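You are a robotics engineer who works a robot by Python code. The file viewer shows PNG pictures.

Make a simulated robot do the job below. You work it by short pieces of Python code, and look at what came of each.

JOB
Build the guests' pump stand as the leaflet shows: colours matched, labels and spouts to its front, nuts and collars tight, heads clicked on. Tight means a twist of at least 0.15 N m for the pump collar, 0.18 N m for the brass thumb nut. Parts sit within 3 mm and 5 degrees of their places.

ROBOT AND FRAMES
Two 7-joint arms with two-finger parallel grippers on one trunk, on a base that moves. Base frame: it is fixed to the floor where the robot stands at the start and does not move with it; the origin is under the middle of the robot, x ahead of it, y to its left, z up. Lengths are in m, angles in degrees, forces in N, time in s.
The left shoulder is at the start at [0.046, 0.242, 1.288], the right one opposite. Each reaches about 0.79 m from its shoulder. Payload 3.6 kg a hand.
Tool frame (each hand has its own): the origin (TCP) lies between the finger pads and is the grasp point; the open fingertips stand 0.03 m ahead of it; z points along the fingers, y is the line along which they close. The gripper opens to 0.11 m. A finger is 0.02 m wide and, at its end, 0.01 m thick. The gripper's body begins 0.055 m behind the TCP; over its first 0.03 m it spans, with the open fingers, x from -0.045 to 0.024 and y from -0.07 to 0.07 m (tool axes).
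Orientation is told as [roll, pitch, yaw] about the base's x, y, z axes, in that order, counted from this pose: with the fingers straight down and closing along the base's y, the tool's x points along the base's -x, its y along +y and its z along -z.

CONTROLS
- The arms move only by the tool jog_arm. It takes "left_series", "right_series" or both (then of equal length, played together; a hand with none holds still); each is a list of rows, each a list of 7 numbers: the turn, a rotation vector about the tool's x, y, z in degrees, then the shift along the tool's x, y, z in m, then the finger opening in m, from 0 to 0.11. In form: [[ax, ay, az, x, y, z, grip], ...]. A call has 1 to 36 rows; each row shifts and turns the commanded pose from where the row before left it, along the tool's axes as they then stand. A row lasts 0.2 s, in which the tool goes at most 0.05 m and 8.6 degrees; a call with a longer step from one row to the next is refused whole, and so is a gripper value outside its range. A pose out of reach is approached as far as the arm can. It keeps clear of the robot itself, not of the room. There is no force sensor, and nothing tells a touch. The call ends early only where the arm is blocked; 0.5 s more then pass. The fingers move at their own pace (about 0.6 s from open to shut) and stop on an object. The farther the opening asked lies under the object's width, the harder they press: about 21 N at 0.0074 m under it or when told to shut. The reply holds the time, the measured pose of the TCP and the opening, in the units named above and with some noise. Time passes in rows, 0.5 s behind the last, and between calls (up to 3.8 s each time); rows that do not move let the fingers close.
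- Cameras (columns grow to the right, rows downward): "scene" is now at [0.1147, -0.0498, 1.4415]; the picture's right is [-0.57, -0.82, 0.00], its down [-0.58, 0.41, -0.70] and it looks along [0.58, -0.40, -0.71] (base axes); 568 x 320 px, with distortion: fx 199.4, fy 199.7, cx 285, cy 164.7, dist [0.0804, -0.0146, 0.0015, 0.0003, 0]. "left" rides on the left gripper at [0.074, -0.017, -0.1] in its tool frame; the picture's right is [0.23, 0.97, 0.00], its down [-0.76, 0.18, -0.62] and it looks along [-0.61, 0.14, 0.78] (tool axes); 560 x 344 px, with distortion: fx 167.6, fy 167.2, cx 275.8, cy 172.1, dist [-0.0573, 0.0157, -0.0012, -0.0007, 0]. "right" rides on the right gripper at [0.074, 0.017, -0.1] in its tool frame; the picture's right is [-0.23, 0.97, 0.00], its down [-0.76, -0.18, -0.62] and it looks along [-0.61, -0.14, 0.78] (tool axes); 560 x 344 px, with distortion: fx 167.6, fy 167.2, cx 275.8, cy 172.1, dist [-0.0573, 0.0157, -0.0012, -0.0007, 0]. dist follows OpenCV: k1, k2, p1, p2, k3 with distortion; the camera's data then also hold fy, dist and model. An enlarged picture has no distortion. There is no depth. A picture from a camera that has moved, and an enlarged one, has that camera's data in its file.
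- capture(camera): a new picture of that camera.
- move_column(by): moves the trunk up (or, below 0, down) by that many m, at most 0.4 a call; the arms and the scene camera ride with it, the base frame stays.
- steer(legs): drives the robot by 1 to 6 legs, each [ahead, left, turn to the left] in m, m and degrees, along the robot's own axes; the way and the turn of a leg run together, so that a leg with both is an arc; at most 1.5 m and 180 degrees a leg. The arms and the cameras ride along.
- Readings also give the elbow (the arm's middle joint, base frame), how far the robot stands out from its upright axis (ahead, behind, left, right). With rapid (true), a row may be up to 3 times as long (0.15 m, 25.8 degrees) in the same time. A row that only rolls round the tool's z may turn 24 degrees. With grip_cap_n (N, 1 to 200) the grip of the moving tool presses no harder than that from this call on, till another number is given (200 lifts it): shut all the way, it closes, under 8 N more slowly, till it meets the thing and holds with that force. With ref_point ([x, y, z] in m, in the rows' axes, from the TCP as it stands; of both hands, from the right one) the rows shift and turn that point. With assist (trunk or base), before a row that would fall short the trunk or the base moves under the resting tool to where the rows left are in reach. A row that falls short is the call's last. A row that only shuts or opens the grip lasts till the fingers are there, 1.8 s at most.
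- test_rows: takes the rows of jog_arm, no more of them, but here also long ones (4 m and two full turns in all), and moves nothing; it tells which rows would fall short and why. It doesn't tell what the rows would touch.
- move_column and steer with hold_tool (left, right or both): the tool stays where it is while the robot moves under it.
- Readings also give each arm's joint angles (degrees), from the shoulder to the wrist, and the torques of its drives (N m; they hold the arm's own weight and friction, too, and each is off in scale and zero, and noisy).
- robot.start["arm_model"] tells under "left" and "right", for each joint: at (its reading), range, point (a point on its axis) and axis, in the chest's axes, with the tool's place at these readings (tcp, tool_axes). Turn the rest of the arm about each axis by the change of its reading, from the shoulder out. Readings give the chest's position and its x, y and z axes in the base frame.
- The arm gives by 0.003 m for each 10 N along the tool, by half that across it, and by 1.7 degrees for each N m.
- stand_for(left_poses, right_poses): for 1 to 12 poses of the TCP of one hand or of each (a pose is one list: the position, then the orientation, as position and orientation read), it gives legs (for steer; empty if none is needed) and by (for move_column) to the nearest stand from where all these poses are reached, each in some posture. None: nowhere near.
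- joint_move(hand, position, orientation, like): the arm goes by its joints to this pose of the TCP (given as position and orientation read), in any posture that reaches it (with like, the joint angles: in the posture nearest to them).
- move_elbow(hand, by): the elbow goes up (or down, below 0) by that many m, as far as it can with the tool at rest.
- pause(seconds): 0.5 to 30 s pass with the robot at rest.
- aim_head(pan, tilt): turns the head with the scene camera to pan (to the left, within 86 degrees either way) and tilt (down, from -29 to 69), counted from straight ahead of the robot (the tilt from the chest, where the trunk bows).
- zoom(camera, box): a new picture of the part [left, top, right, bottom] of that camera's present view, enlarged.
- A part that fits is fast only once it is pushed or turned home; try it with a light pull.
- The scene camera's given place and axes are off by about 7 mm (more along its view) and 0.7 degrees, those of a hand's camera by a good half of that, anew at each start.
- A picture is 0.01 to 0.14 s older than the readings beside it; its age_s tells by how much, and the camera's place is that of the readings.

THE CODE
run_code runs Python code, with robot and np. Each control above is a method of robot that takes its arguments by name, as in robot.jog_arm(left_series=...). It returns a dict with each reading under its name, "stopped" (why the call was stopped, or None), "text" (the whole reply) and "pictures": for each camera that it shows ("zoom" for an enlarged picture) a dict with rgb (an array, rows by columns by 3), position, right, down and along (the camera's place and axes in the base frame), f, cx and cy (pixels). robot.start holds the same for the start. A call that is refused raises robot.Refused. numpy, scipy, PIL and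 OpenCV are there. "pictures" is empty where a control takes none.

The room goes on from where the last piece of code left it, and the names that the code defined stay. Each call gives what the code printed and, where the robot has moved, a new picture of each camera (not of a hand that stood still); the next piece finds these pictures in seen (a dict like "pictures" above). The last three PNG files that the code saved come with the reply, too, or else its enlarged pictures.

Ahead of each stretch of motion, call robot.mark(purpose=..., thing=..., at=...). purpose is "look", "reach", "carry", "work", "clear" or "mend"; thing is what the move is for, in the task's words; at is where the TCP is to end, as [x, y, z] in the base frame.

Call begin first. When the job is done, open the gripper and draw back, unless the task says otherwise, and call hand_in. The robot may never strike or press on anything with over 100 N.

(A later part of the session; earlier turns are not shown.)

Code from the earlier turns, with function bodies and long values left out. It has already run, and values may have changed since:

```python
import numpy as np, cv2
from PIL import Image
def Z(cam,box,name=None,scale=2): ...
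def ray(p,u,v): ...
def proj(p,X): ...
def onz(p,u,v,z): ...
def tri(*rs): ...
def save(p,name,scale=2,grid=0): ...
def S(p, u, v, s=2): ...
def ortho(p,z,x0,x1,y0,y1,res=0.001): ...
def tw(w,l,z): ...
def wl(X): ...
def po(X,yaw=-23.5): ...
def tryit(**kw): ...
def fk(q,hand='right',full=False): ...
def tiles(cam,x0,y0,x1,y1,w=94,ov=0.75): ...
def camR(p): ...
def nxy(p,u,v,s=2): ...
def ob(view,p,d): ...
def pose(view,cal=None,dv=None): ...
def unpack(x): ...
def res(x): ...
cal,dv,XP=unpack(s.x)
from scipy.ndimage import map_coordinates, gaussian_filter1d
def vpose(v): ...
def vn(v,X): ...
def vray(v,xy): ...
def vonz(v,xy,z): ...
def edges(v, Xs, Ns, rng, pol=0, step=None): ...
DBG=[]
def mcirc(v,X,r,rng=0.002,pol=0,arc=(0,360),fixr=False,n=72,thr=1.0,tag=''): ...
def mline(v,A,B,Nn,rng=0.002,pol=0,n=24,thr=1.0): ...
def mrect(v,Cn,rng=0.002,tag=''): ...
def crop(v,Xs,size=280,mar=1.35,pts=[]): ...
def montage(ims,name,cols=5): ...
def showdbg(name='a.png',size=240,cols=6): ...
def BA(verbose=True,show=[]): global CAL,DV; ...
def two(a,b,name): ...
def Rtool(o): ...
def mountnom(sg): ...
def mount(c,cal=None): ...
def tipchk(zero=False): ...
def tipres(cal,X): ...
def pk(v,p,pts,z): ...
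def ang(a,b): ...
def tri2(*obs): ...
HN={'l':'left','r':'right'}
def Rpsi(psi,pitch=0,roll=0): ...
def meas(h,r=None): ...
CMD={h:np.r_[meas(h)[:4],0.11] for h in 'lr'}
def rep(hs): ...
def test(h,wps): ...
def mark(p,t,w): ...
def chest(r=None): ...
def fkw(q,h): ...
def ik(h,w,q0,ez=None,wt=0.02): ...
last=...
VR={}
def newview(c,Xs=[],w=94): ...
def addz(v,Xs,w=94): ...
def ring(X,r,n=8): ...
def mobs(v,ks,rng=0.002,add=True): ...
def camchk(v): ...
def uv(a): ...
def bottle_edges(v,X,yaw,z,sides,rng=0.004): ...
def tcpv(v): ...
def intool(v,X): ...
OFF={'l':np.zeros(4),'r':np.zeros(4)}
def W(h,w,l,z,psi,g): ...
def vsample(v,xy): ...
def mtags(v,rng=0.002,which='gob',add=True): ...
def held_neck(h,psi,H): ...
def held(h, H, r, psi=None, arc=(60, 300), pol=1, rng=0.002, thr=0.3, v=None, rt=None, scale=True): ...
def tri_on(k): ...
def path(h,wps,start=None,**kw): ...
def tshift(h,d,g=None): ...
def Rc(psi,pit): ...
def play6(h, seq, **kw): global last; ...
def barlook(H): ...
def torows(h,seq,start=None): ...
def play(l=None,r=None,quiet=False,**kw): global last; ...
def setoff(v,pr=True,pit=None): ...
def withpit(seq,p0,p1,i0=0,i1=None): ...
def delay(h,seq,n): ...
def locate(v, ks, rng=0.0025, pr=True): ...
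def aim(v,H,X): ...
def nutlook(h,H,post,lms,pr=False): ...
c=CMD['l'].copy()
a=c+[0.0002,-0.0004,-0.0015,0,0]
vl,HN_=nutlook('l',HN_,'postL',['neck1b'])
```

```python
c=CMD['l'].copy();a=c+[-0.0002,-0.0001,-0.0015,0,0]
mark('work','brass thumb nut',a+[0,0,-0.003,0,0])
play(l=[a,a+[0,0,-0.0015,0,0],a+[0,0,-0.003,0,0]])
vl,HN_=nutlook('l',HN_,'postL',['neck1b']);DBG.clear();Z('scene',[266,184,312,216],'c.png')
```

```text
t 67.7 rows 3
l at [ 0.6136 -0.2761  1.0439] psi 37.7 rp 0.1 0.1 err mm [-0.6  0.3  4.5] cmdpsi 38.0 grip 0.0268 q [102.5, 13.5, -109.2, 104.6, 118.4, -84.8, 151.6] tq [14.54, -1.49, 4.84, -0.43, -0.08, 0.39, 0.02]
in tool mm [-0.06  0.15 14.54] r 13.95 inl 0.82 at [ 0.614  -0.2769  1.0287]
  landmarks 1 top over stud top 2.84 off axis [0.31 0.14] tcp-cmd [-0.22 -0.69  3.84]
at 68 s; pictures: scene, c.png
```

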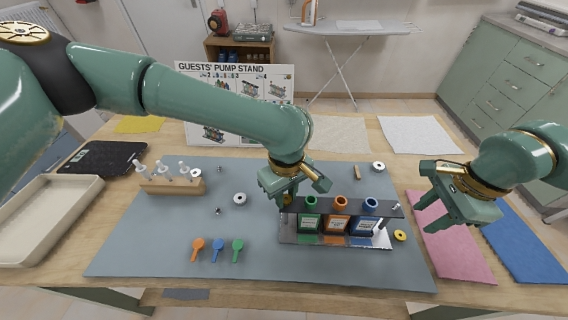

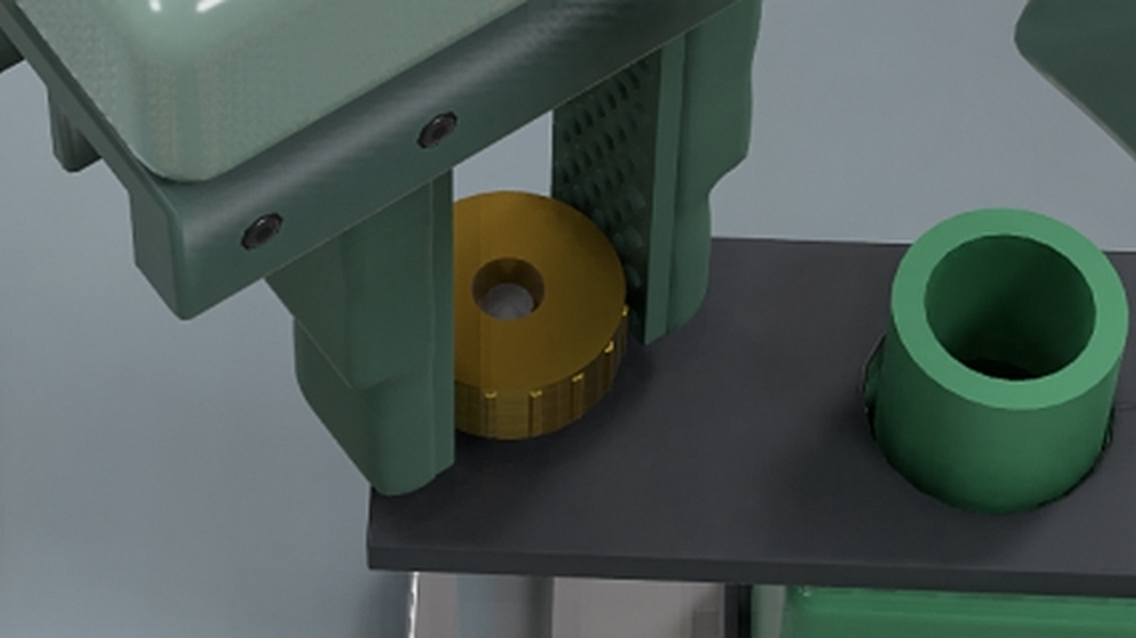

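```python
def turn(h,deg,dz=0,step=23.9,g=None,start=None):
    # clockwise pure rolls; any feed goes in rows of its own kind (8 deg with shift)
    c=np.array(CMD[h] if start is None else start,float);out=[]
    if g is not None:c[4]=g
    nf=int(np.ceil(abs(dz)/0.0008-1e-9));rest=abs(deg)-8*nf;sg=np.sign(deg);n=max(1,int(np.ceil(rest/step)));fe=set(np.round((np.arange(nf)+.5)*n/max(nf,1)).astype(int).clip(0,n-1)) if nf else set()
    fl=list(((np.arange(nf)+.5)*n/max(nf,1)).astype(int))
    for i in range(n):
        c=c+[0,0,0,-sg*rest/n,0];out.append(c)
        for _ in range(fl.count(i)):c=c+[0,0,dz/nf,-sg*8,0];out.append(c)
    return np.array(out)
mark('work','brass thumb nut',CMD['l'])
play(l=turn('l',128),grip_cap_n=13)
vl,HN_=nutlook('l',HN_,'postL',['neck1b','neck2b','colM'],True);showdbg();Z('scene',[266,184,312,216],'c.png')
```

```text
t 69.5 rows 6
l at [ 0.6137 -0.2771  1.0427] psi -89.8 rp -0.1 -0.4 err mm [-0.5 -0.7  3.3] cmdpsi -90.0 grip 0.0266 q [86.8, 16.6, -92.0, 104.9, 115.8, -106.0, 32.6] tq [15.25, 0.49, 4.74, 0.54, -0.07, -0.48, 0.11]
  neck1b r 10.13 inl 0.67 [ 0.95 -0.91 -0.71]
  neck2b no fit (np.float64(0.009444677606279948), np.float64(0.25))
  colM no fit None
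in tool mm [-0.16  0.11 14.32] r 13.95 inl 0.83 at [ 0.6139 -0.2775  1.0284]
  landmarks 1 top over stud top 2.57 off axis [ 0.2 -0.4] tcp-cmd [-0.46 -0.8   3.35]
at 69 s; pictures: scene, left, a.png, c.png
```

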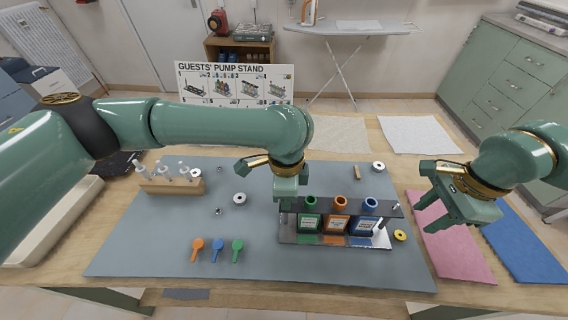

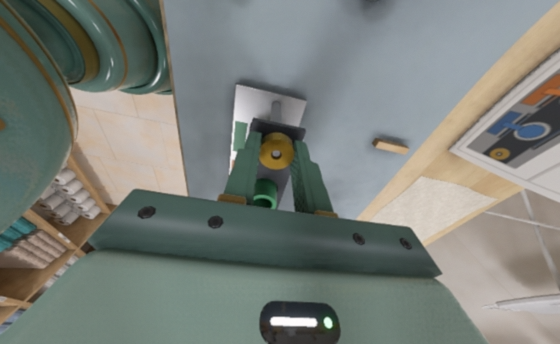

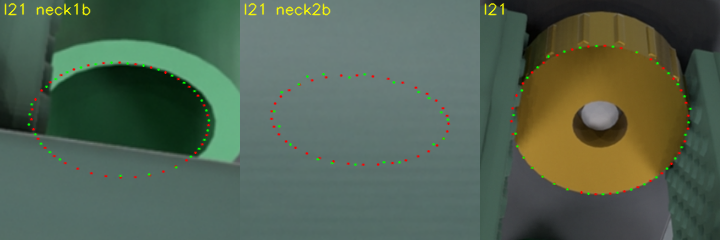

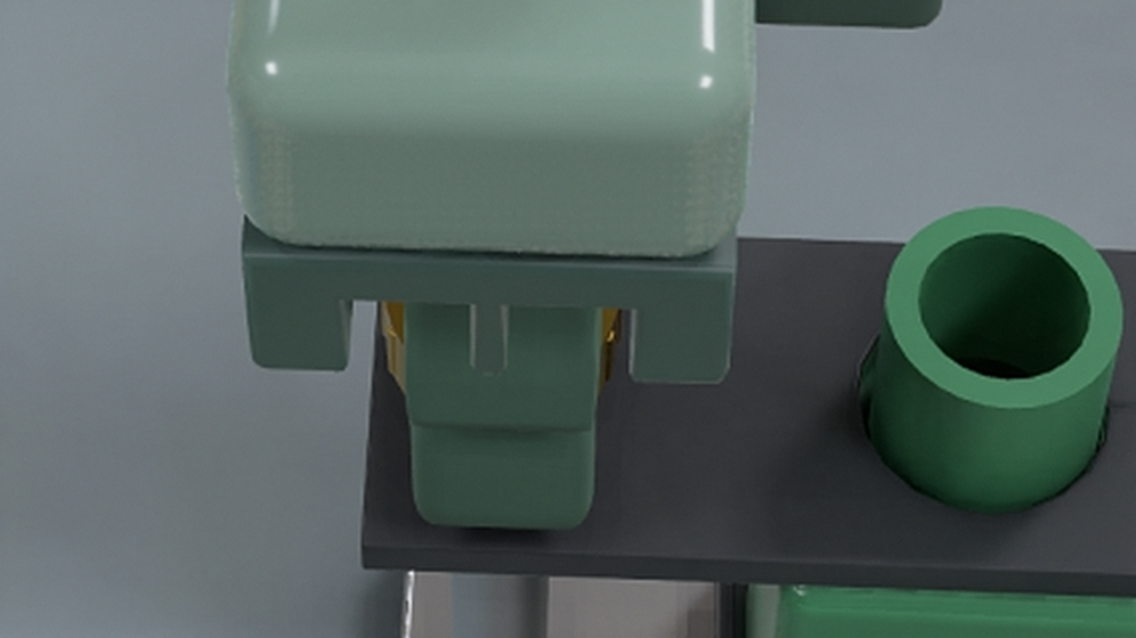

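```python
def stud(v,H,guess):
    p,Rt=tcpv(v);X=p+Rt@(H+[0,0,guess]);psi=VR[v][1][v[0]][3];t,_=vpose(v)
    m=mcirc(v,X,0.00303,0.0012,0,arc=(psi-70,psi+70),fixr=True,thr=.5,tag='stud')
    if m is None:return None
    a=(t-p)@Rt;b=(m['X']-p)@Rt;u=(b-a)[:2];k=((H[:2]-a[:2])@u)/(u@u);q=a+(b-a)*k
    print('stud top below nut top %.2f mm, side %.2f, inl %.2f'%((q[2]-H[2])*1000,np.linalg.norm(q[:2]-H[:2])*1000,m['inl']));return q[2]-H[2]
for v,g in [('l20',.003),('l21',.0025)]:stud(v,HN_,g)
play(l=turn('l',195,dz=-0.0008))
vl,HN_=nutlook('l',HN_,'postL',['neck1b'],True);stud(vl,HN_,0.001);showdbg();Z('scene',[266,184,312,216],'c.png');Z('left',[250,110,305,175],'b.png')
print([l for l in last['text'].split('\n') if 'allow' in l])
```

```text
stud top below nut top 3.93 mm, side 0.08, inl 0.81
stud top below nut top 3.10 mm, side 0.02, inl 1.00
t 71.9 rows 9
l at [ 0.6136 -0.2757  1.0428] psi -284.9 rp 0.0 0.0 err mm [-0.6  0.7  4.2] cmdpsi -285.0 grip 0.0266 q [64.2, 12.5, -67.5, 104.7, 120.2, -143.0, -146.9] tq [13.74, -2.45, 4.02, 2.01, 0.0, 0.09, 0.1]
  neck1b r 10.06 inl 0.99 [ 0.3  -2.02 -0.  ]
in tool mm [-0.31  0.14 14.25] r 13.95 inl 0.78 at [ 0.6137 -0.2768  1.0275]
  landmarks 1 top over stud top 1.61 off axis [0.06 0.24] tcp-cmd [-0.5  -0.79  3.12]
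stud top below nut top 2.37 mm, side 0.01, inl 1.00
["left joints allow a turn about the tool's z of: [30.0, -360.0]"]
at 72 s; pictures: scene, left, a.png, c.png, b.png
```

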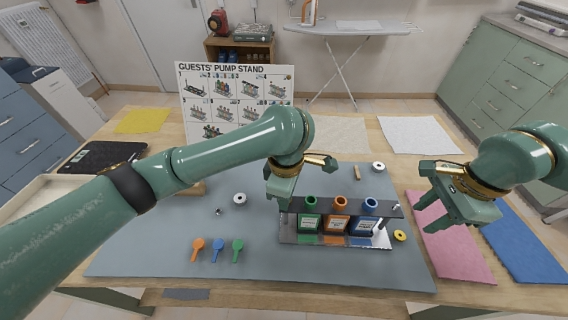

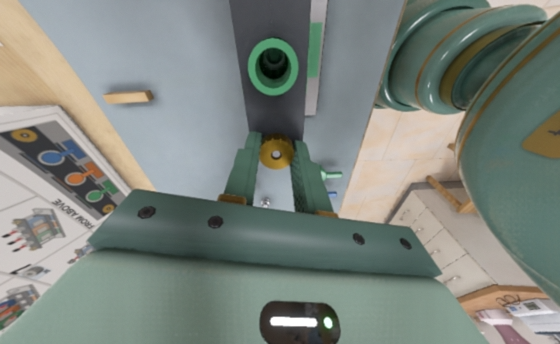

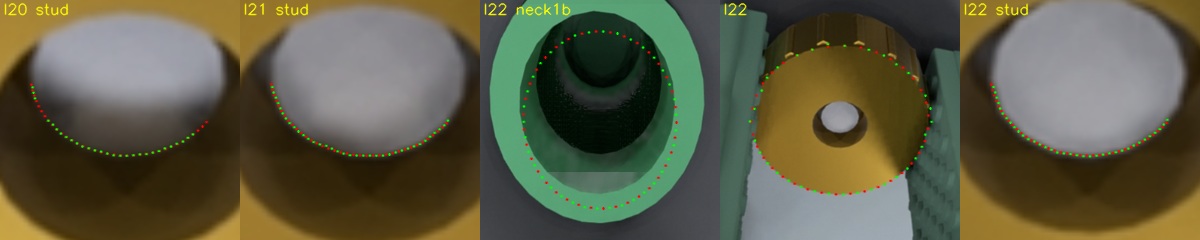

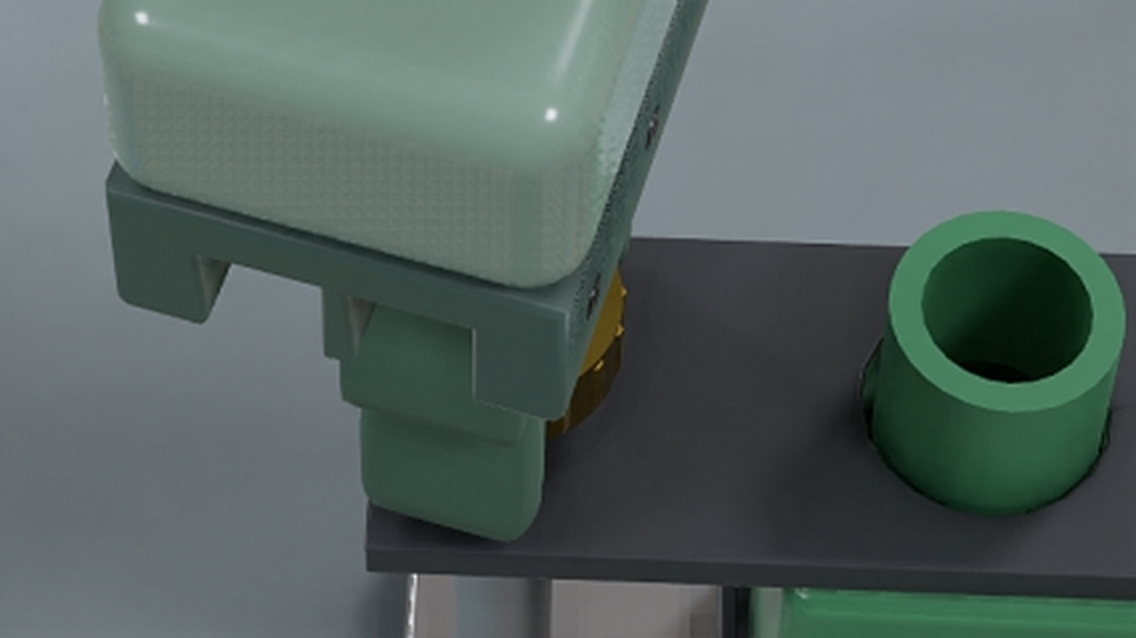

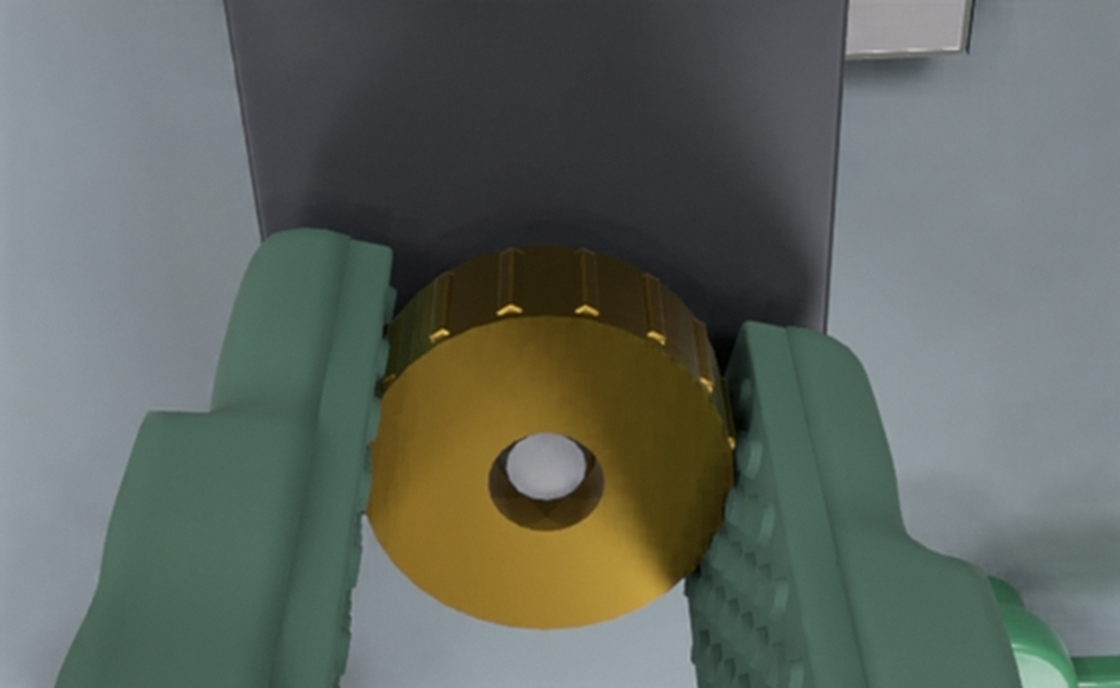

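```python
def rewind(h,psi,dz,g):
    c=CMD[h].copy();a=c+[0,0,dz*.5,0,0];a[4]=g;b=a+[0,0,dz*.5,0,0]
    return np.vstack([[a,b],turn(h,c[3]-psi,start=b)])
mark('work','brass thumb nut',CMD['l']+[0,0,0.006,0,0])
play(l=rewind('l',48,0.0058,0.037))
vl,H=nutlook('l',HN_+[0,0,0.003],'postL',['neck1b']);stud(vl,H,0.0023);showdbg()
vs=newview('s');mobs(vs,['g','o','b'],add=False);DBG.clear()
# height of the bar's top from its front left corner
pl=Z('left',[262,100,322,150],'b.png');ps=Z('scene',[266,190,312,222],'c.png')
```

```text
t 75.5 rows 16
l at [ 0.6137 -0.2756  1.0458] psi 48.5 rp -0.1 -0.2 err mm [-0.6  0.8  1.4] cmdpsi 48.0 grip 0.0367 q [107.9, 11.7, -114.4, 105.2, 120.2, -78.1, 159.7] tq [17.52, -0.27, 5.92, -1.13, 0.09, 0.12, 0.14]
in tool mm [-0.57 -0.08 16.68] r 13.95 inl 0.93 at [ 0.6139 -0.2769  1.0277]
  landmarks 1 top over stud top 1.87 off axis [0.26 0.13] tcp-cmd [-0.8  -0.93  0.01]
stud top below nut top 2.36 mm, side 0.04, inl 1.00
s13 g True [18.5 51.9 18.4 51.9] [1.0, 1.0, 1.0, 1.0] [-0.08  0.1  -0.  ]
s13 o True [18.7 52.3 18.7 52.4] [1.0, 1.0, 1.0, 1.0] [-0.1  -0.04 -0.  ]
s13 b True [18.6 52.2 18.5 52.2] [1.0, 1.0, 1.0, 1.0] [-0.09  0.01 -0.  ]
at 75 s; pictures: scene, left, a.png, b.png, c.png
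```

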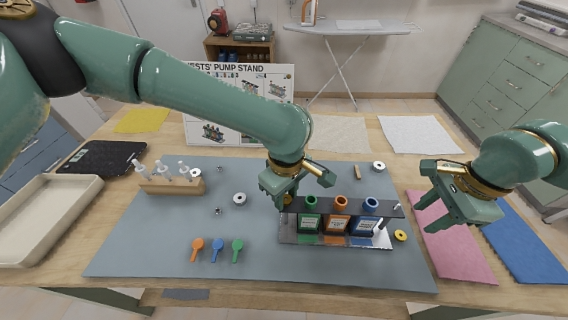

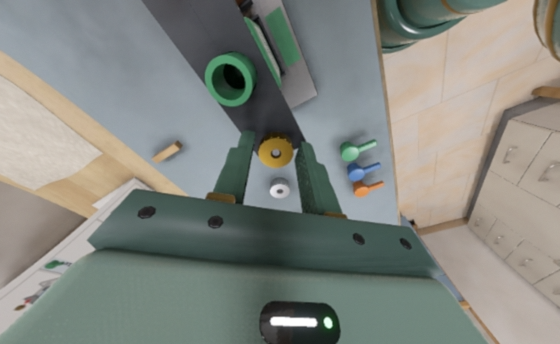

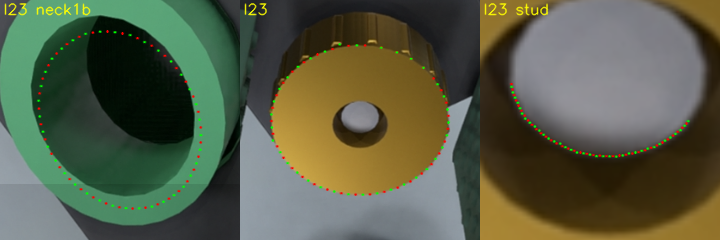

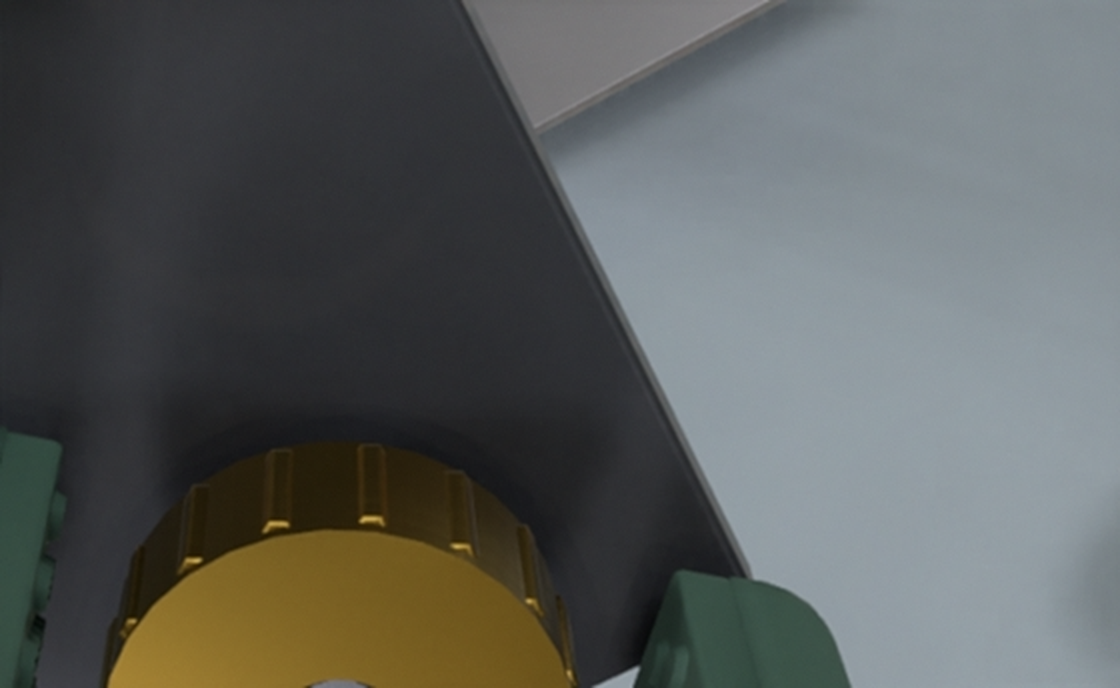

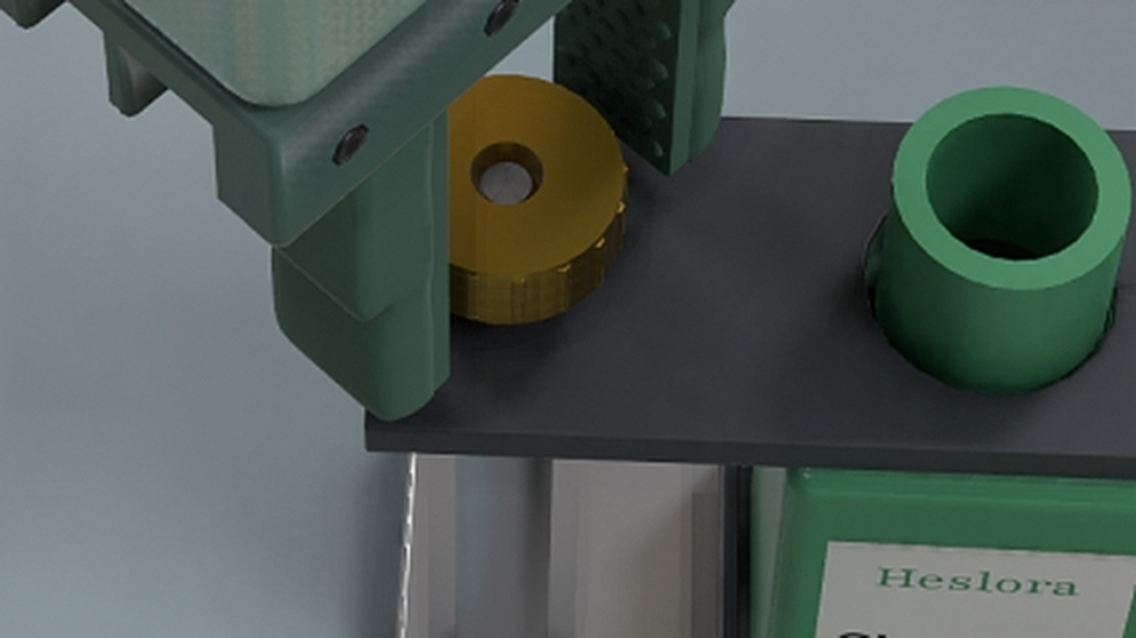

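```python
def stroke(h,H,to,dz,gopen,cap=13,corr=1.0):
    a=tshift(h,[H[0]*corr,H[1]*corr,0]);b=a.copy();b[4]=0
    return play(**{h:np.vstack([[a,b],turn(h,b[3]-to,dz=dz,start=b)])},grip_cap_n=cap)
stroke('l',H,-300,-0.0012,0.037)
vl,H=nutlook('l',H*[0,0,1],'postL',['neck1b']);sd=stud(vl,H,0.001);showdbg();Z('left',[250,110,305,175],'b.png')
```

```text
t 79.9 rows 18
l at [ 0.6127 -0.2751  1.0443] psi -300.1 rp 0.2 0.0 err mm [-2.   0.9  1.1] cmdpsi -300.0 grip 0.0266 q [63.3, 11.9, -65.8, 104.7, 122.4, -146.8, -159.8] tq [15.73, -2.07, 5.03, 3.14, -0.09, 0.06, 0.13]
in tool mm [ 0.3   0.17 18.03] r 13.95 inl 0.86 at [ 0.6138 -0.2769  1.0265]
  landmarks 1 top over stud top 0.64 off axis [0.13 0.18] tcp-cmd [-0.59 -0.68  1.34]
stud top below nut top 1.12 mm, side 0.02, inl 1.00
at 80 s; pictures: scene, left, a.png, b.png
```

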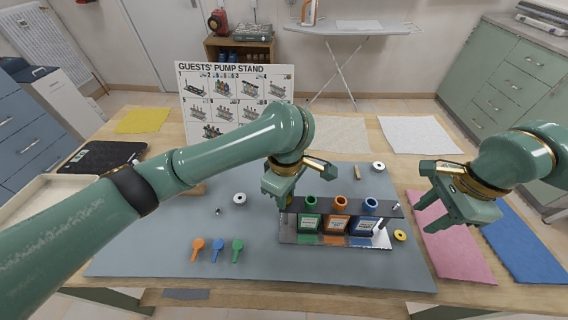

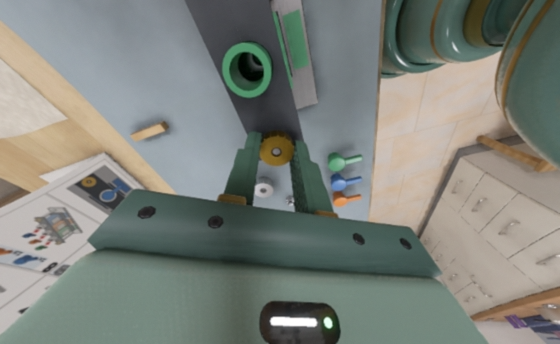

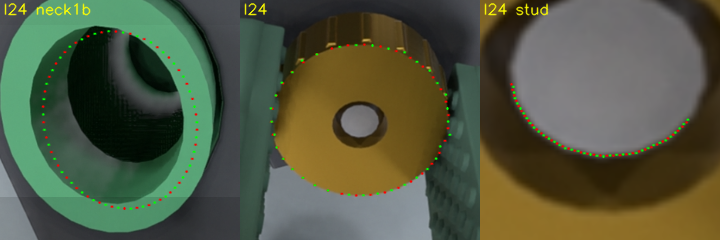

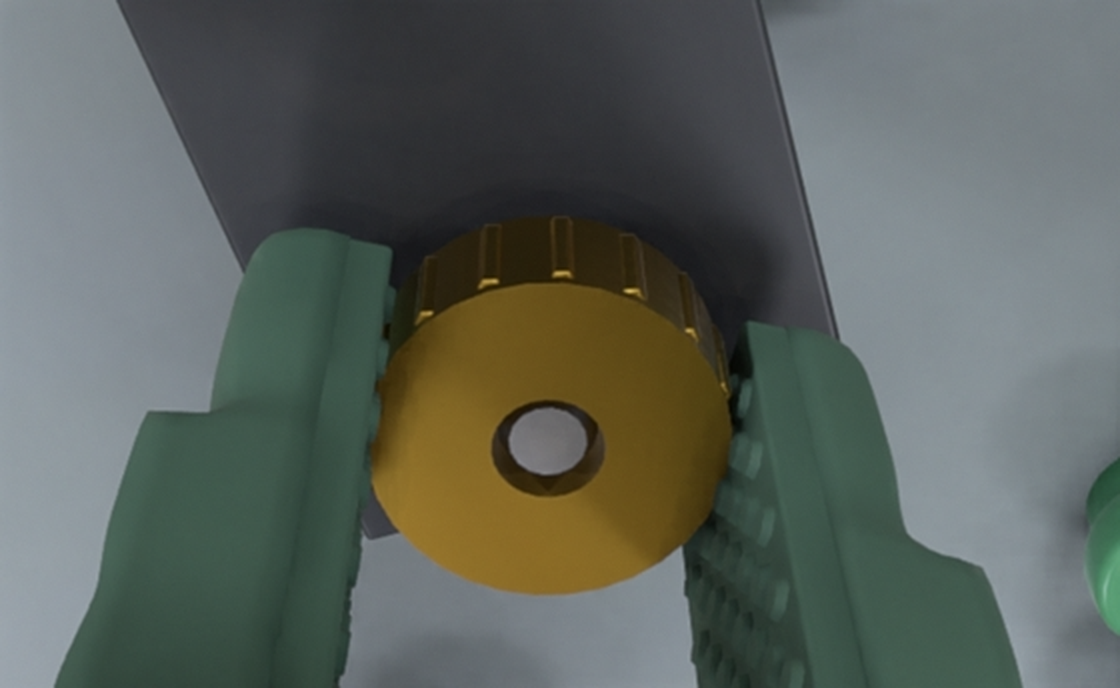

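```python
TQ0={'l':0.145,'r':0.01}
def tq(h):return last[HN[h]+'_joint torques'][6]-TQ0[h]
def cycle(h,post,lms,H,sd,psi0,psi1,zt=0.0172,cap=13):
    play(**{h:rewind(h,psi0,0.0,0.037)},quiet=True)
    v,H=nutlook(h,H,post,lms)
    if np.abs(H[:2]).max()>0.002:print('off centre');return None,H,sd
    a=tshift(h,[H[0]*.7,H[1]*.7,(H[2]-zt)*.7]);b=a.copy();b[4]=0
    play(**{h:np.vstack([[a,b],turn(h,b[3]-psi1,dz=-0.0012,start=b)])},grip_cap_n=cap)
    v,H=nutlook(h,H*[0,0,1],post,lms);s2=stud(v,H,sd-0.0011);print('sank %.2f twist %.2f'%((sd-s2)*1000,tq(h)));return v,H,s2
for i in range(3):
    s_old=sd;vl,H,sd=cycle('l','postL',['neck1b'],H,sd,48,-300)
    if vl is None or s_old-sd<0.0011 or abs(tq('l'))>0.13:break
showdbg();Z('left',[250,110,305,175],'b.png');Z('scene',[266,190,312,222],'c.png')
```

```text
in tool mm [ 0.98  0.69 16.74] r 13.95 inl 0.90 at [ 0.6136 -0.277   1.0269]
  landmarks 1 top over stud top 1.05 off axis [-0.03  0.09] tcp-cmd [ 0.13 -0.7   0.45]
t 88.6 rows 18
l at [ 0.6136 -0.276   1.0451] psi -300.0 rp -0.1 -0.1 err mm [-0.3  0.2  2.8] cmdpsi -300.0 grip 0.0273 q [63.0, 12.0, -65.8, 105.0, 121.6, -146.2, -160.1] tq [15.05, -2.68, 3.42, 2.71, 0.32, 0.23, 0.07]
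in tool mm [ 0.1   0.07 18.14] r 13.95 inl 0.88 at [ 0.6138 -0.2769  1.0253]
  landmarks 1 top over stud top -0.60 off axis [0.14 0.17] tcp-cmd [ 0.01 -0.59  1.08]
stud top below nut top -0.09 mm, side 0.00, inl 1.00
sank 1.21 twist -0.07
in tool mm [-1.02 -0.36 17.27] r 13.95 inl 0.94 at [ 0.6136 -0.277   1.0255]
  landmarks 1 top over stud top -0.37 off axis [-0.02  0.1 ] tcp-cmd [-1.17 -1.28  0.44]
t 97.3 rows 18
l at [ 0.613  -0.2764  1.0431] psi -299.8 rp 0.0 0.1 err mm [-1.5 -0.5  2. ] cmdpsi -300.0 grip 0.0266 q [63.5, 12.2, -66.5, 104.8, 121.0, -144.7, -160.8] tq [17.05, -2.62, 5.11, 2.43, -0.17, -0.17, 0.09]
in tool mm [-0.37  0.09 18.31] r 13.96 inl 0.86 at [ 0.6137 -0.277   1.0239]
  landmarks 1 top over stud top -1.91 off axis [0.01 0.04] tcp-cmd [-0.92 -1.51  1.19]
stud top below nut top -1.31 mm, side 0.01, inl 1.00
sank 1.23 twist -0.05
in tool mm [ 0.34  0.27 17.8 ] r 13.95 inl 0.92 at [ 0.6137 -0.277   1.024 ]
  landmarks 1 top over stud top -1.82 off axis [0.06 0.08] tcp-cmd [-0.39 -1.01  0.77]
t 105.9 rows 18
l at [ 0.6124 -0.2752  1.0416] psi -299.7 rp 0.1 -0.2 err mm [-1.8  0.7  2.2] cmdpsi -300.0 grip 0.0276 q [63.4, 12.2, -66.7, 104.6, 120.5, -144.5, -160.9] tq [17.04, -3.18, 5.24, 2.56, -0.18, -0.02, 0.02]
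in tool mm [-0.71  0.22 17.15] r 13.95 inl 0.78 at [ 0.6138 -0.2769  1.0232]
  landmarks 1 top over stud top -2.65 off axis [0.12 0.13] tcp-cmd [-0.61 -1.77  0.91]
stud top below nut top -1.83 mm, side 0.01, inl 1.00
sank 0.52 twist -0.12
at 106 s; pictures: scene, left, a.png, b.png, c.png
```

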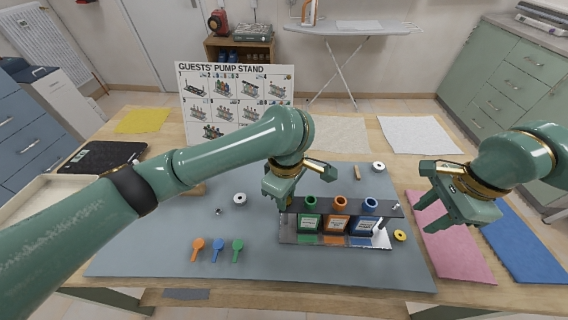

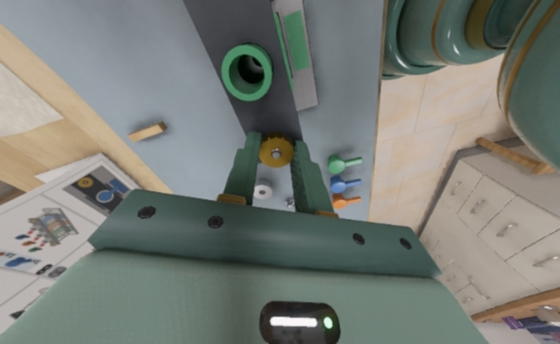

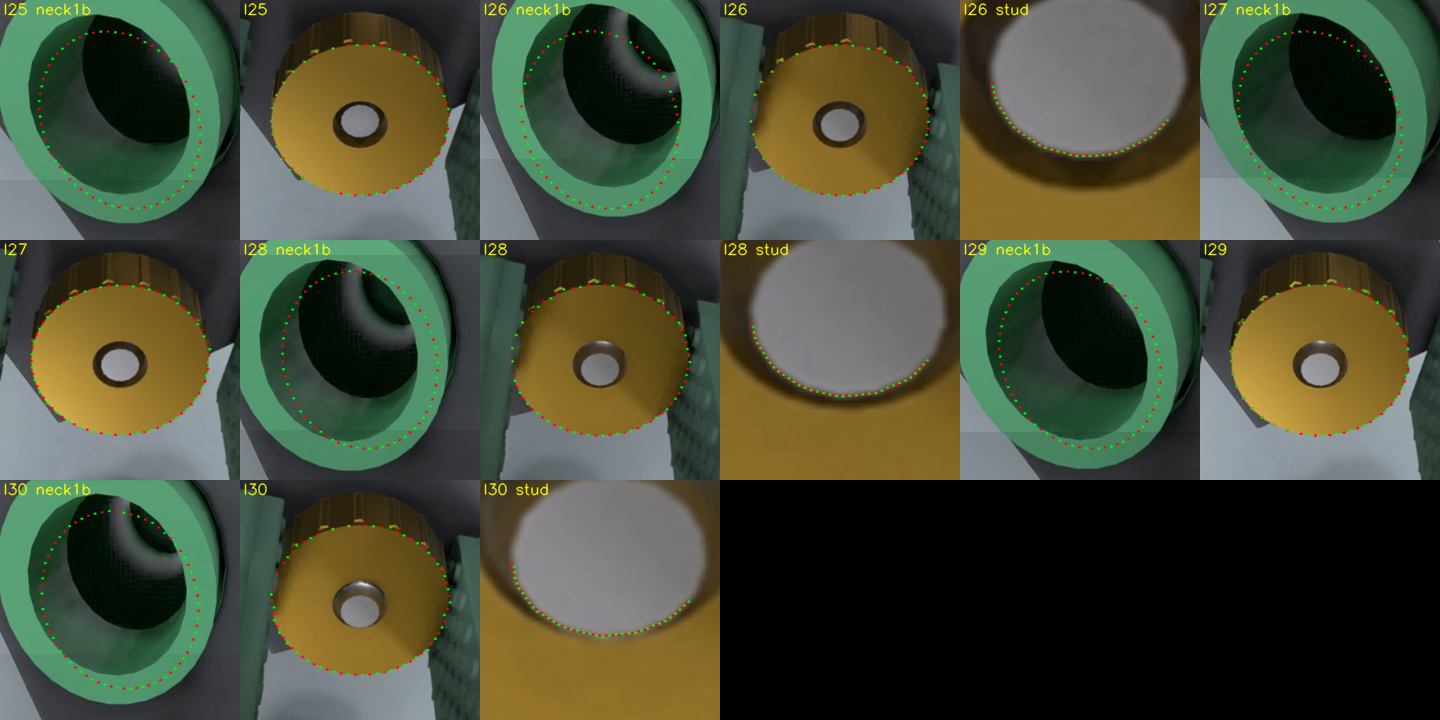

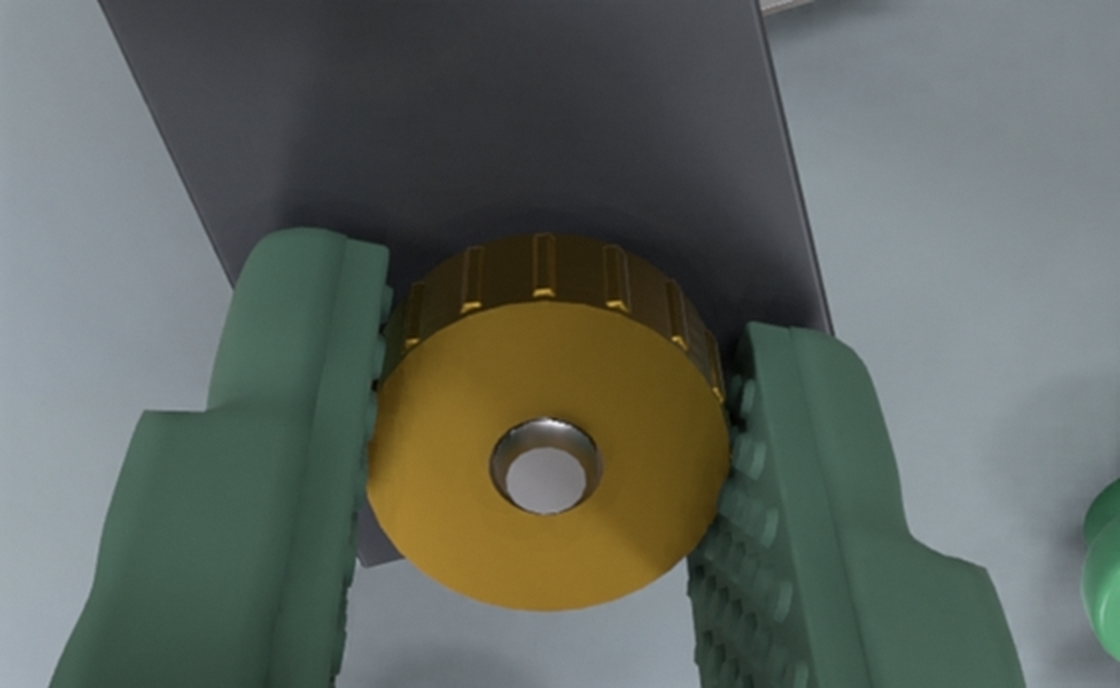

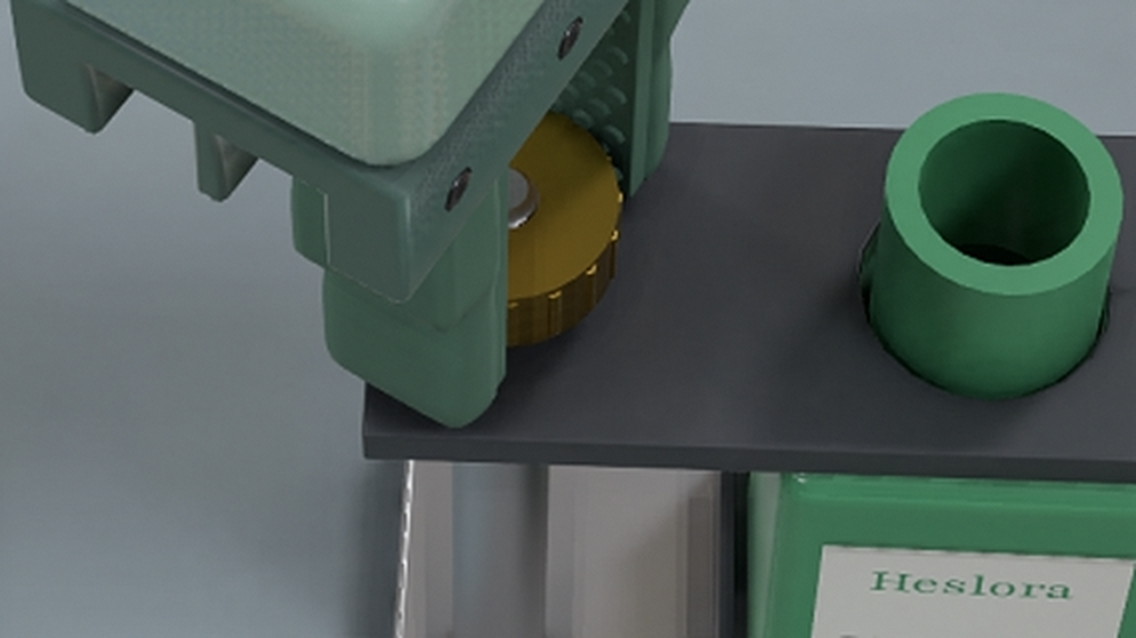

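```python
for v in ['l22','l24','l26','l28','l30']:setoff(v)
def knurl(v,H,r=0.0142,dz=0.004,n=18,sp=50):
    p,Rt=tcpv(v);a=np.radians(np.linspace(-sp,sp,400));Q=p+(H+np.c_[r*np.cos(a),r*np.sin(a),0*a+dz])@Rt.T
    I=vsample(v,vn(v,Q)).mean(1);I=I-gaussian_filter1d(I,25);return I,np.degrees(a)
print([l for l in last['text'].split('\n') if 'allow' in l])
b0=Z('left',[250,110,305,175])
c=CMD['l'].copy()
mark('work','brass thumb nut',c)
play(l=[c,c,c+[0,0,0,-5,0],c+[0,0,0,-10,0]],grip_cap_n=200)
print('twist',tq('l'))
vl,H=nutlook('l',H,'postL',['neck1b']);stud(vl,H,sd);setoff(vl);DBG.clear()
b1=Z('left',[250,110,305,175])
Image.fromarray(np.hstack([b0['rgb'][90:330,150:410],b1['rgb'][90:330,150:410]])).resize((1560,720),Image.LANCZOS).save('a.png')
for i in range(2):
    last=robot.pause(seconds=0.5);print(last['time'],round(tq('l'),2),last['left_joint angles'][6],last['left_orientation'])
```

```text
l22 true-cmd mm [-0.5  -0.79  3.12] deg [ 0.12 -0.13 -0.05]
l24 true-cmd mm [-0.59 -0.68  1.34] deg [ 0.05  0.02 -0.24]
l26 true-cmd mm [ 0.01 -0.59  1.08] deg [-0.08 -0.1  -0.1 ]
l28 true-cmd mm [-0.92 -1.51  1.19] deg [-0.06  0.14  0.18]
l30 true-cmd mm [-0.61 -1.77  0.91] deg [0.05 0.02 0.37]
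["left joints allow a turn about the tool's z of: [20.0, -360.0]"]
t 107.0 rows 4
l at [ 0.6133 -0.2742  1.0404] psi -309.4 rp 0.1 -0.1 err mm [-0.9  1.7  1. ] cmdpsi -310.0 grip 0.0276 q [62.4, 11.9, -65.6, 104.9, 121.3, -146.7, -169.4] tq [14.9, -3.88, 4.91, 2.85, 0.33, 0.22, 0.0]
twist -0.145
in tool mm [ 0.41  0.14 16.87] r 13.95 inl 0.86 at [ 0.614  -0.2771  1.0234]
  landmarks 1 top over stud top -2.43 off axis [ 0.37 -0.  ] tcp-cmd [ 0.14 -0.96  0.84]
stud top below nut top -1.84 mm, side 0.02, inl 1.00
l31 true-cmd mm [ 0.14 -0.96  0.84] deg [ 0.11 -0.12  0.5 ]
107.5 -0.13 -169.5 [0.0, 0.0, 27.1]
108.0 -0.04 -169.5 [0.0, 0.1, 27.1]
at 108 s; pictures: scene, left, a.png
```

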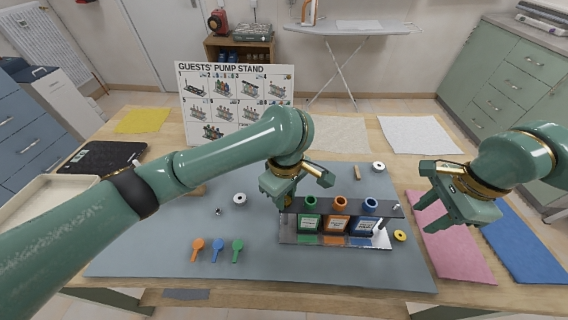

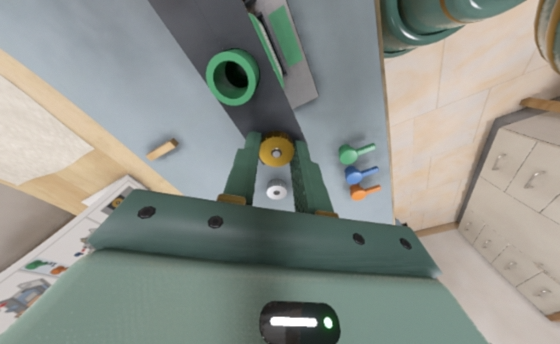

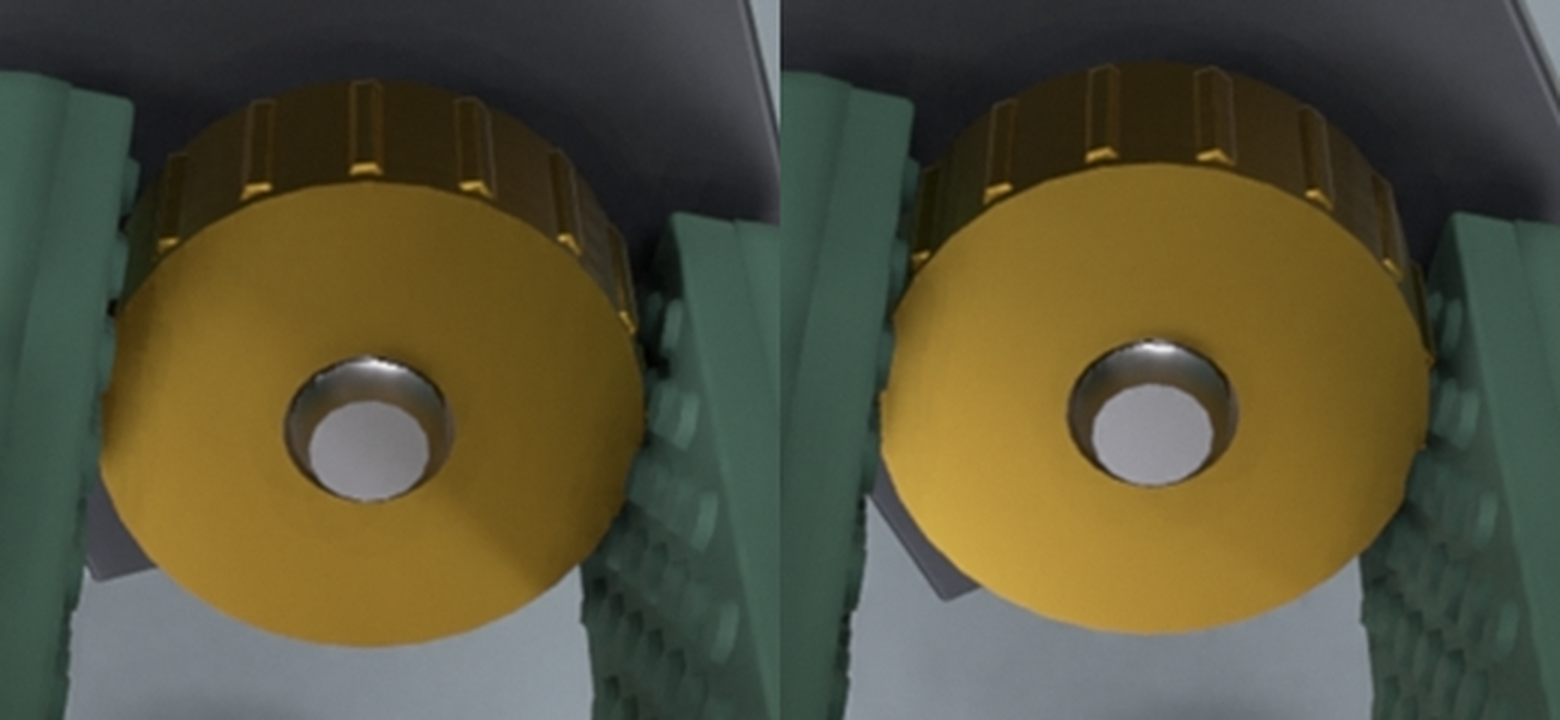

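```python
def avg(h,n):
    global last
    T=[];Y=[];Q=[]
    for i in range(n):
        last=robot.pause(seconds=0.5);T.append(last[HN[h]+'_joint torques']);Y.append(last[HN[h]+'_orientation'][2]);Q.append(last[HN[h]+'_joint angles'][6])
    T=np.array(T);print('j7',T[:,6],'mean',T.mean(0).round(3),'yaw',np.mean(Y).round(2),'q7',np.mean(Q).round(2));return T
T1=avg('l',3);v1=newview('l');setoff(v1)
c=CMD['l'].copy();c[4]=0.037
play(l=[c]);print(tq('l'))
T2=avg('l',3);v2=newview('l');setoff(v2)
vl,H2=nutlook('l',H,'postL',['neck1b']);DBG.clear()
b2=Z('left',[250,110,305,175])
Image.fromarray(np.hstack([b1['rgb'][60:330,150:410],b2['rgb'][60:330,150:410]])).resize((1560,810),Image.LANCZOS).save('a.png')
```

```text
j7 [0.07 0.04 0.02] mean [15.177 -3.293  4.28   3.14   0.46   0.383  0.043] yaw 27.1 q7 -169.5
l32 true-cmd mm [0.28 1.15 0.92] deg [ 0.08 -0.12  0.43]
t 110.1 rows 1
l at [ 0.6145 -0.2755  1.0398] psi -309.7 rp 0.1 0.0 err mm [0.3 0.4 0.4] cmdpsi -310.0 grip 0.0371 q [62.2, 11.8, -65.5, 104.7, 121.2, -146.8, -169.8] tq [16.02, -3.45, 5.41, 2.76, 0.12, 0.18, 0.16]
0.015000000000000013
j7 [0.19 0.06 0.14] mean [16.033 -2.903  5.023  3.337  0.093  0.183  0.13 ] yaw 26.8 q7 -169.8
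l33 true-cmd mm [-0.38  0.44  1.09] deg [ 0.11 -0.    0.21]
in tool mm [ 0.15  0.27 16.15] r 13.95 inl 0.96 at [ 0.6138 -0.2771  1.0237]
  landmarks 1 top over stud top -2.19 off axis [ 0.2  -0.04] tcp-cmd [-0.06 -1.28  0.37]
at 112 s; pictures: scene, left, a.png
```

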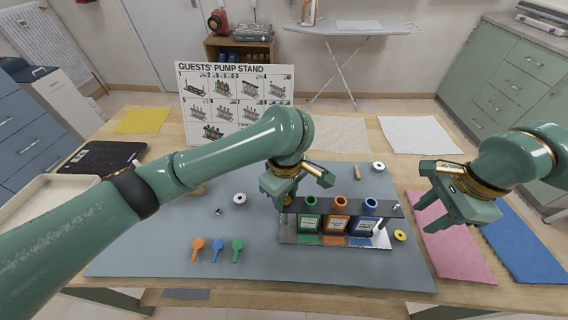

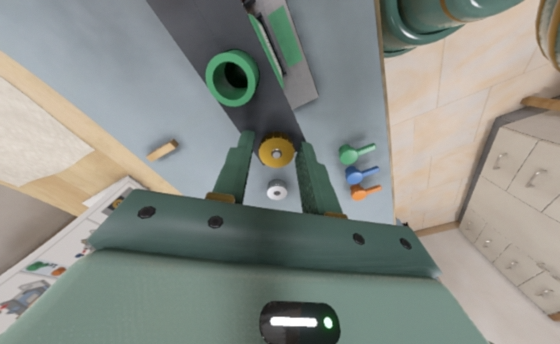

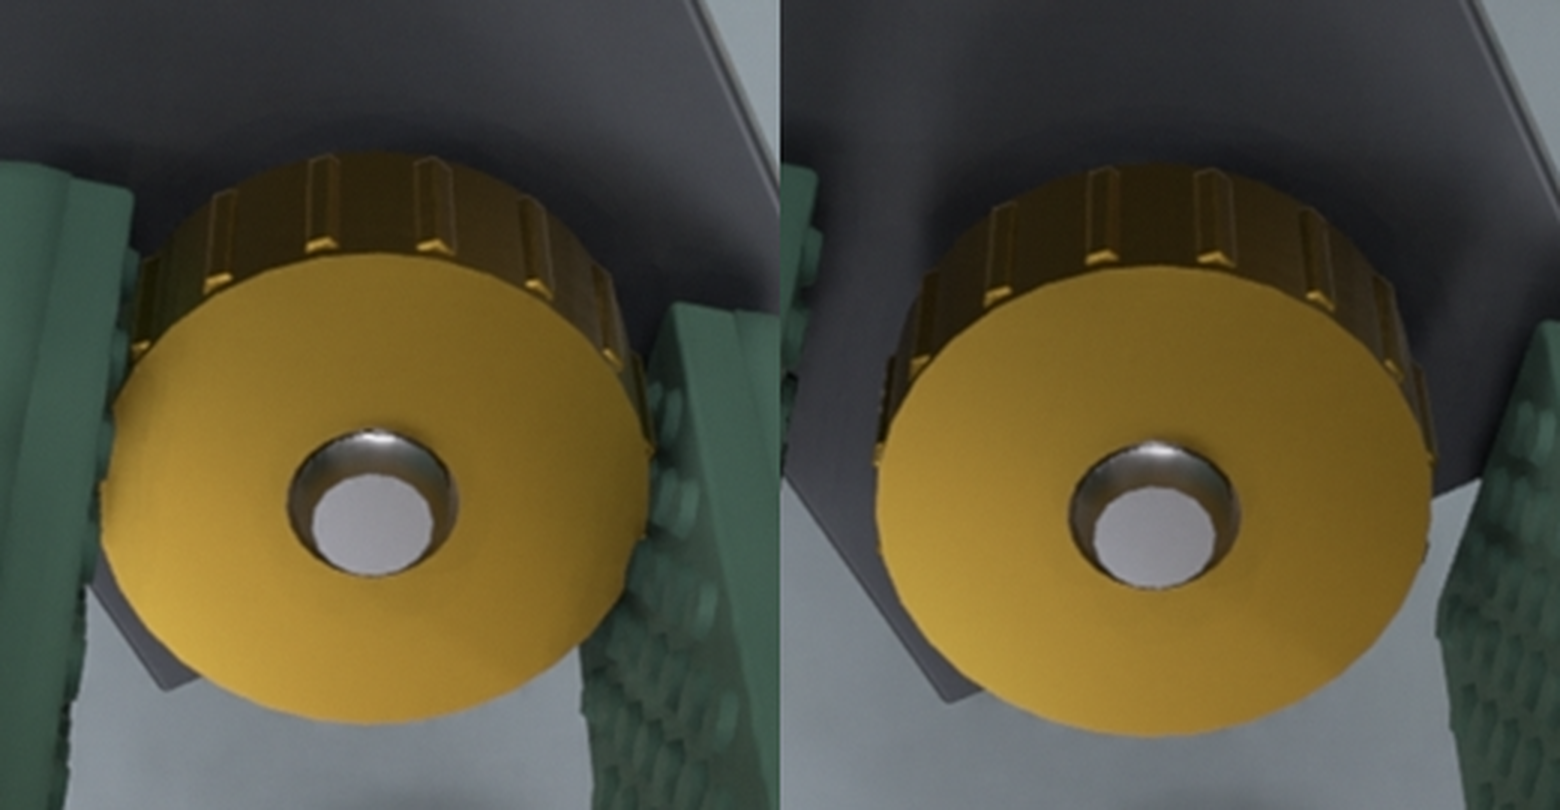

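```python
def kphase(v,H,r=0.0143,n=16):
    # knurl phase in degrees (tool frame), from the bright rib tips
    p,Rt=tcpv(v);a=np.radians(np.linspace(-45,45,360));out=[]
    for dz in (0.003,0.005,0.007):
        Q=p+(H+np.c_[r*np.cos(a),r*np.sin(a),0*a+dz])@Rt.T;I=vsample(v,vn(v,Q)).mean(1);g=np.abs(gaussian_filter1d(I,1.5,order=1));out.append(((g-g.mean())*np.exp(1j*n*a)).sum())
    return np.degrees(np.angle(sum(out)))/n
c=CMD['l'].copy();s=turn('l',-60,start=c+[0,0,0,0,0]);b=s[-1].copy();b[4]=0
mark('work','brass thumb nut',c)
play(l=np.vstack([s,[b]]),grip_cap_n=200)
def tstep(h,H,deg,post,lms):
    if deg:play(**{h:[CMD[h]+[0,0,0,-deg,0]]},quiet=True)
    v=newview(h);import io,contextlib
    with contextlib.redirect_stdout(io.StringIO()):_,H=held(h,H,0.01395,arc=(0,360),pol=0,rng=0.001,thr=1,v=v);setoff(v)
    DBG.clear();print('psi %.0f twist %.2f lag %.2f width %.4f knurl %.1f'%(CMD[h][3],tq(h),OFF[h][3],last[HN[h]+'_gripper_width'],kphase(v,H)),(H*1000).round(1));return v,H
for d in (0,6,6,6,6,6,6):vl,H=tstep('l',H,d,'postL',['neck1b'])
```

```text
t 113.1 rows 4
l at [ 0.6127 -0.2756  1.0411] psi -249.4 rp 0.3 -0.2 err mm [-1.5  0.3  1.7] cmdpsi -250.0 grip 0.0270 q [70.1, 14.4, -74.2, 104.5, 117.6, -131.6, -116.9] tq [16.86, -1.41, 5.97, 2.84, -0.41, -0.26, 0.12]
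psi -250 twist -0.02 lag 0.50 width 0.0270 knurl -7.5 [-0.8  0.1 15.7]
psi -256 twist -0.13 lag 0.49 width 0.0272 knurl 8.6 [-0.7  0.2 15.9]
psi -262 twist -0.05 lag 0.16 width 0.0267 knurl 2.3 [-0.4  0.2 15.8]
psi -268 twist -0.26 lag 0.62 width 0.0268 knurl -1.6 [-1.1  0.2 15.9]
psi -274 twist -0.42 lag 1.25 width 0.0267 knurl -3.7 [-0.7  0.2 15.9]
psi -280 twist -0.30 lag 0.94 width 0.0270 knurl -9.0 [-0.2  0.2 16.3]
psi -286 twist -0.14 lag 0.65 width 0.0273 knurl 7.3 [-0.4  0.2 16.5]
at 116 s; pictures: scene, left, 566_zoom.png, 569_zoom.png, 572_zoom.png
```

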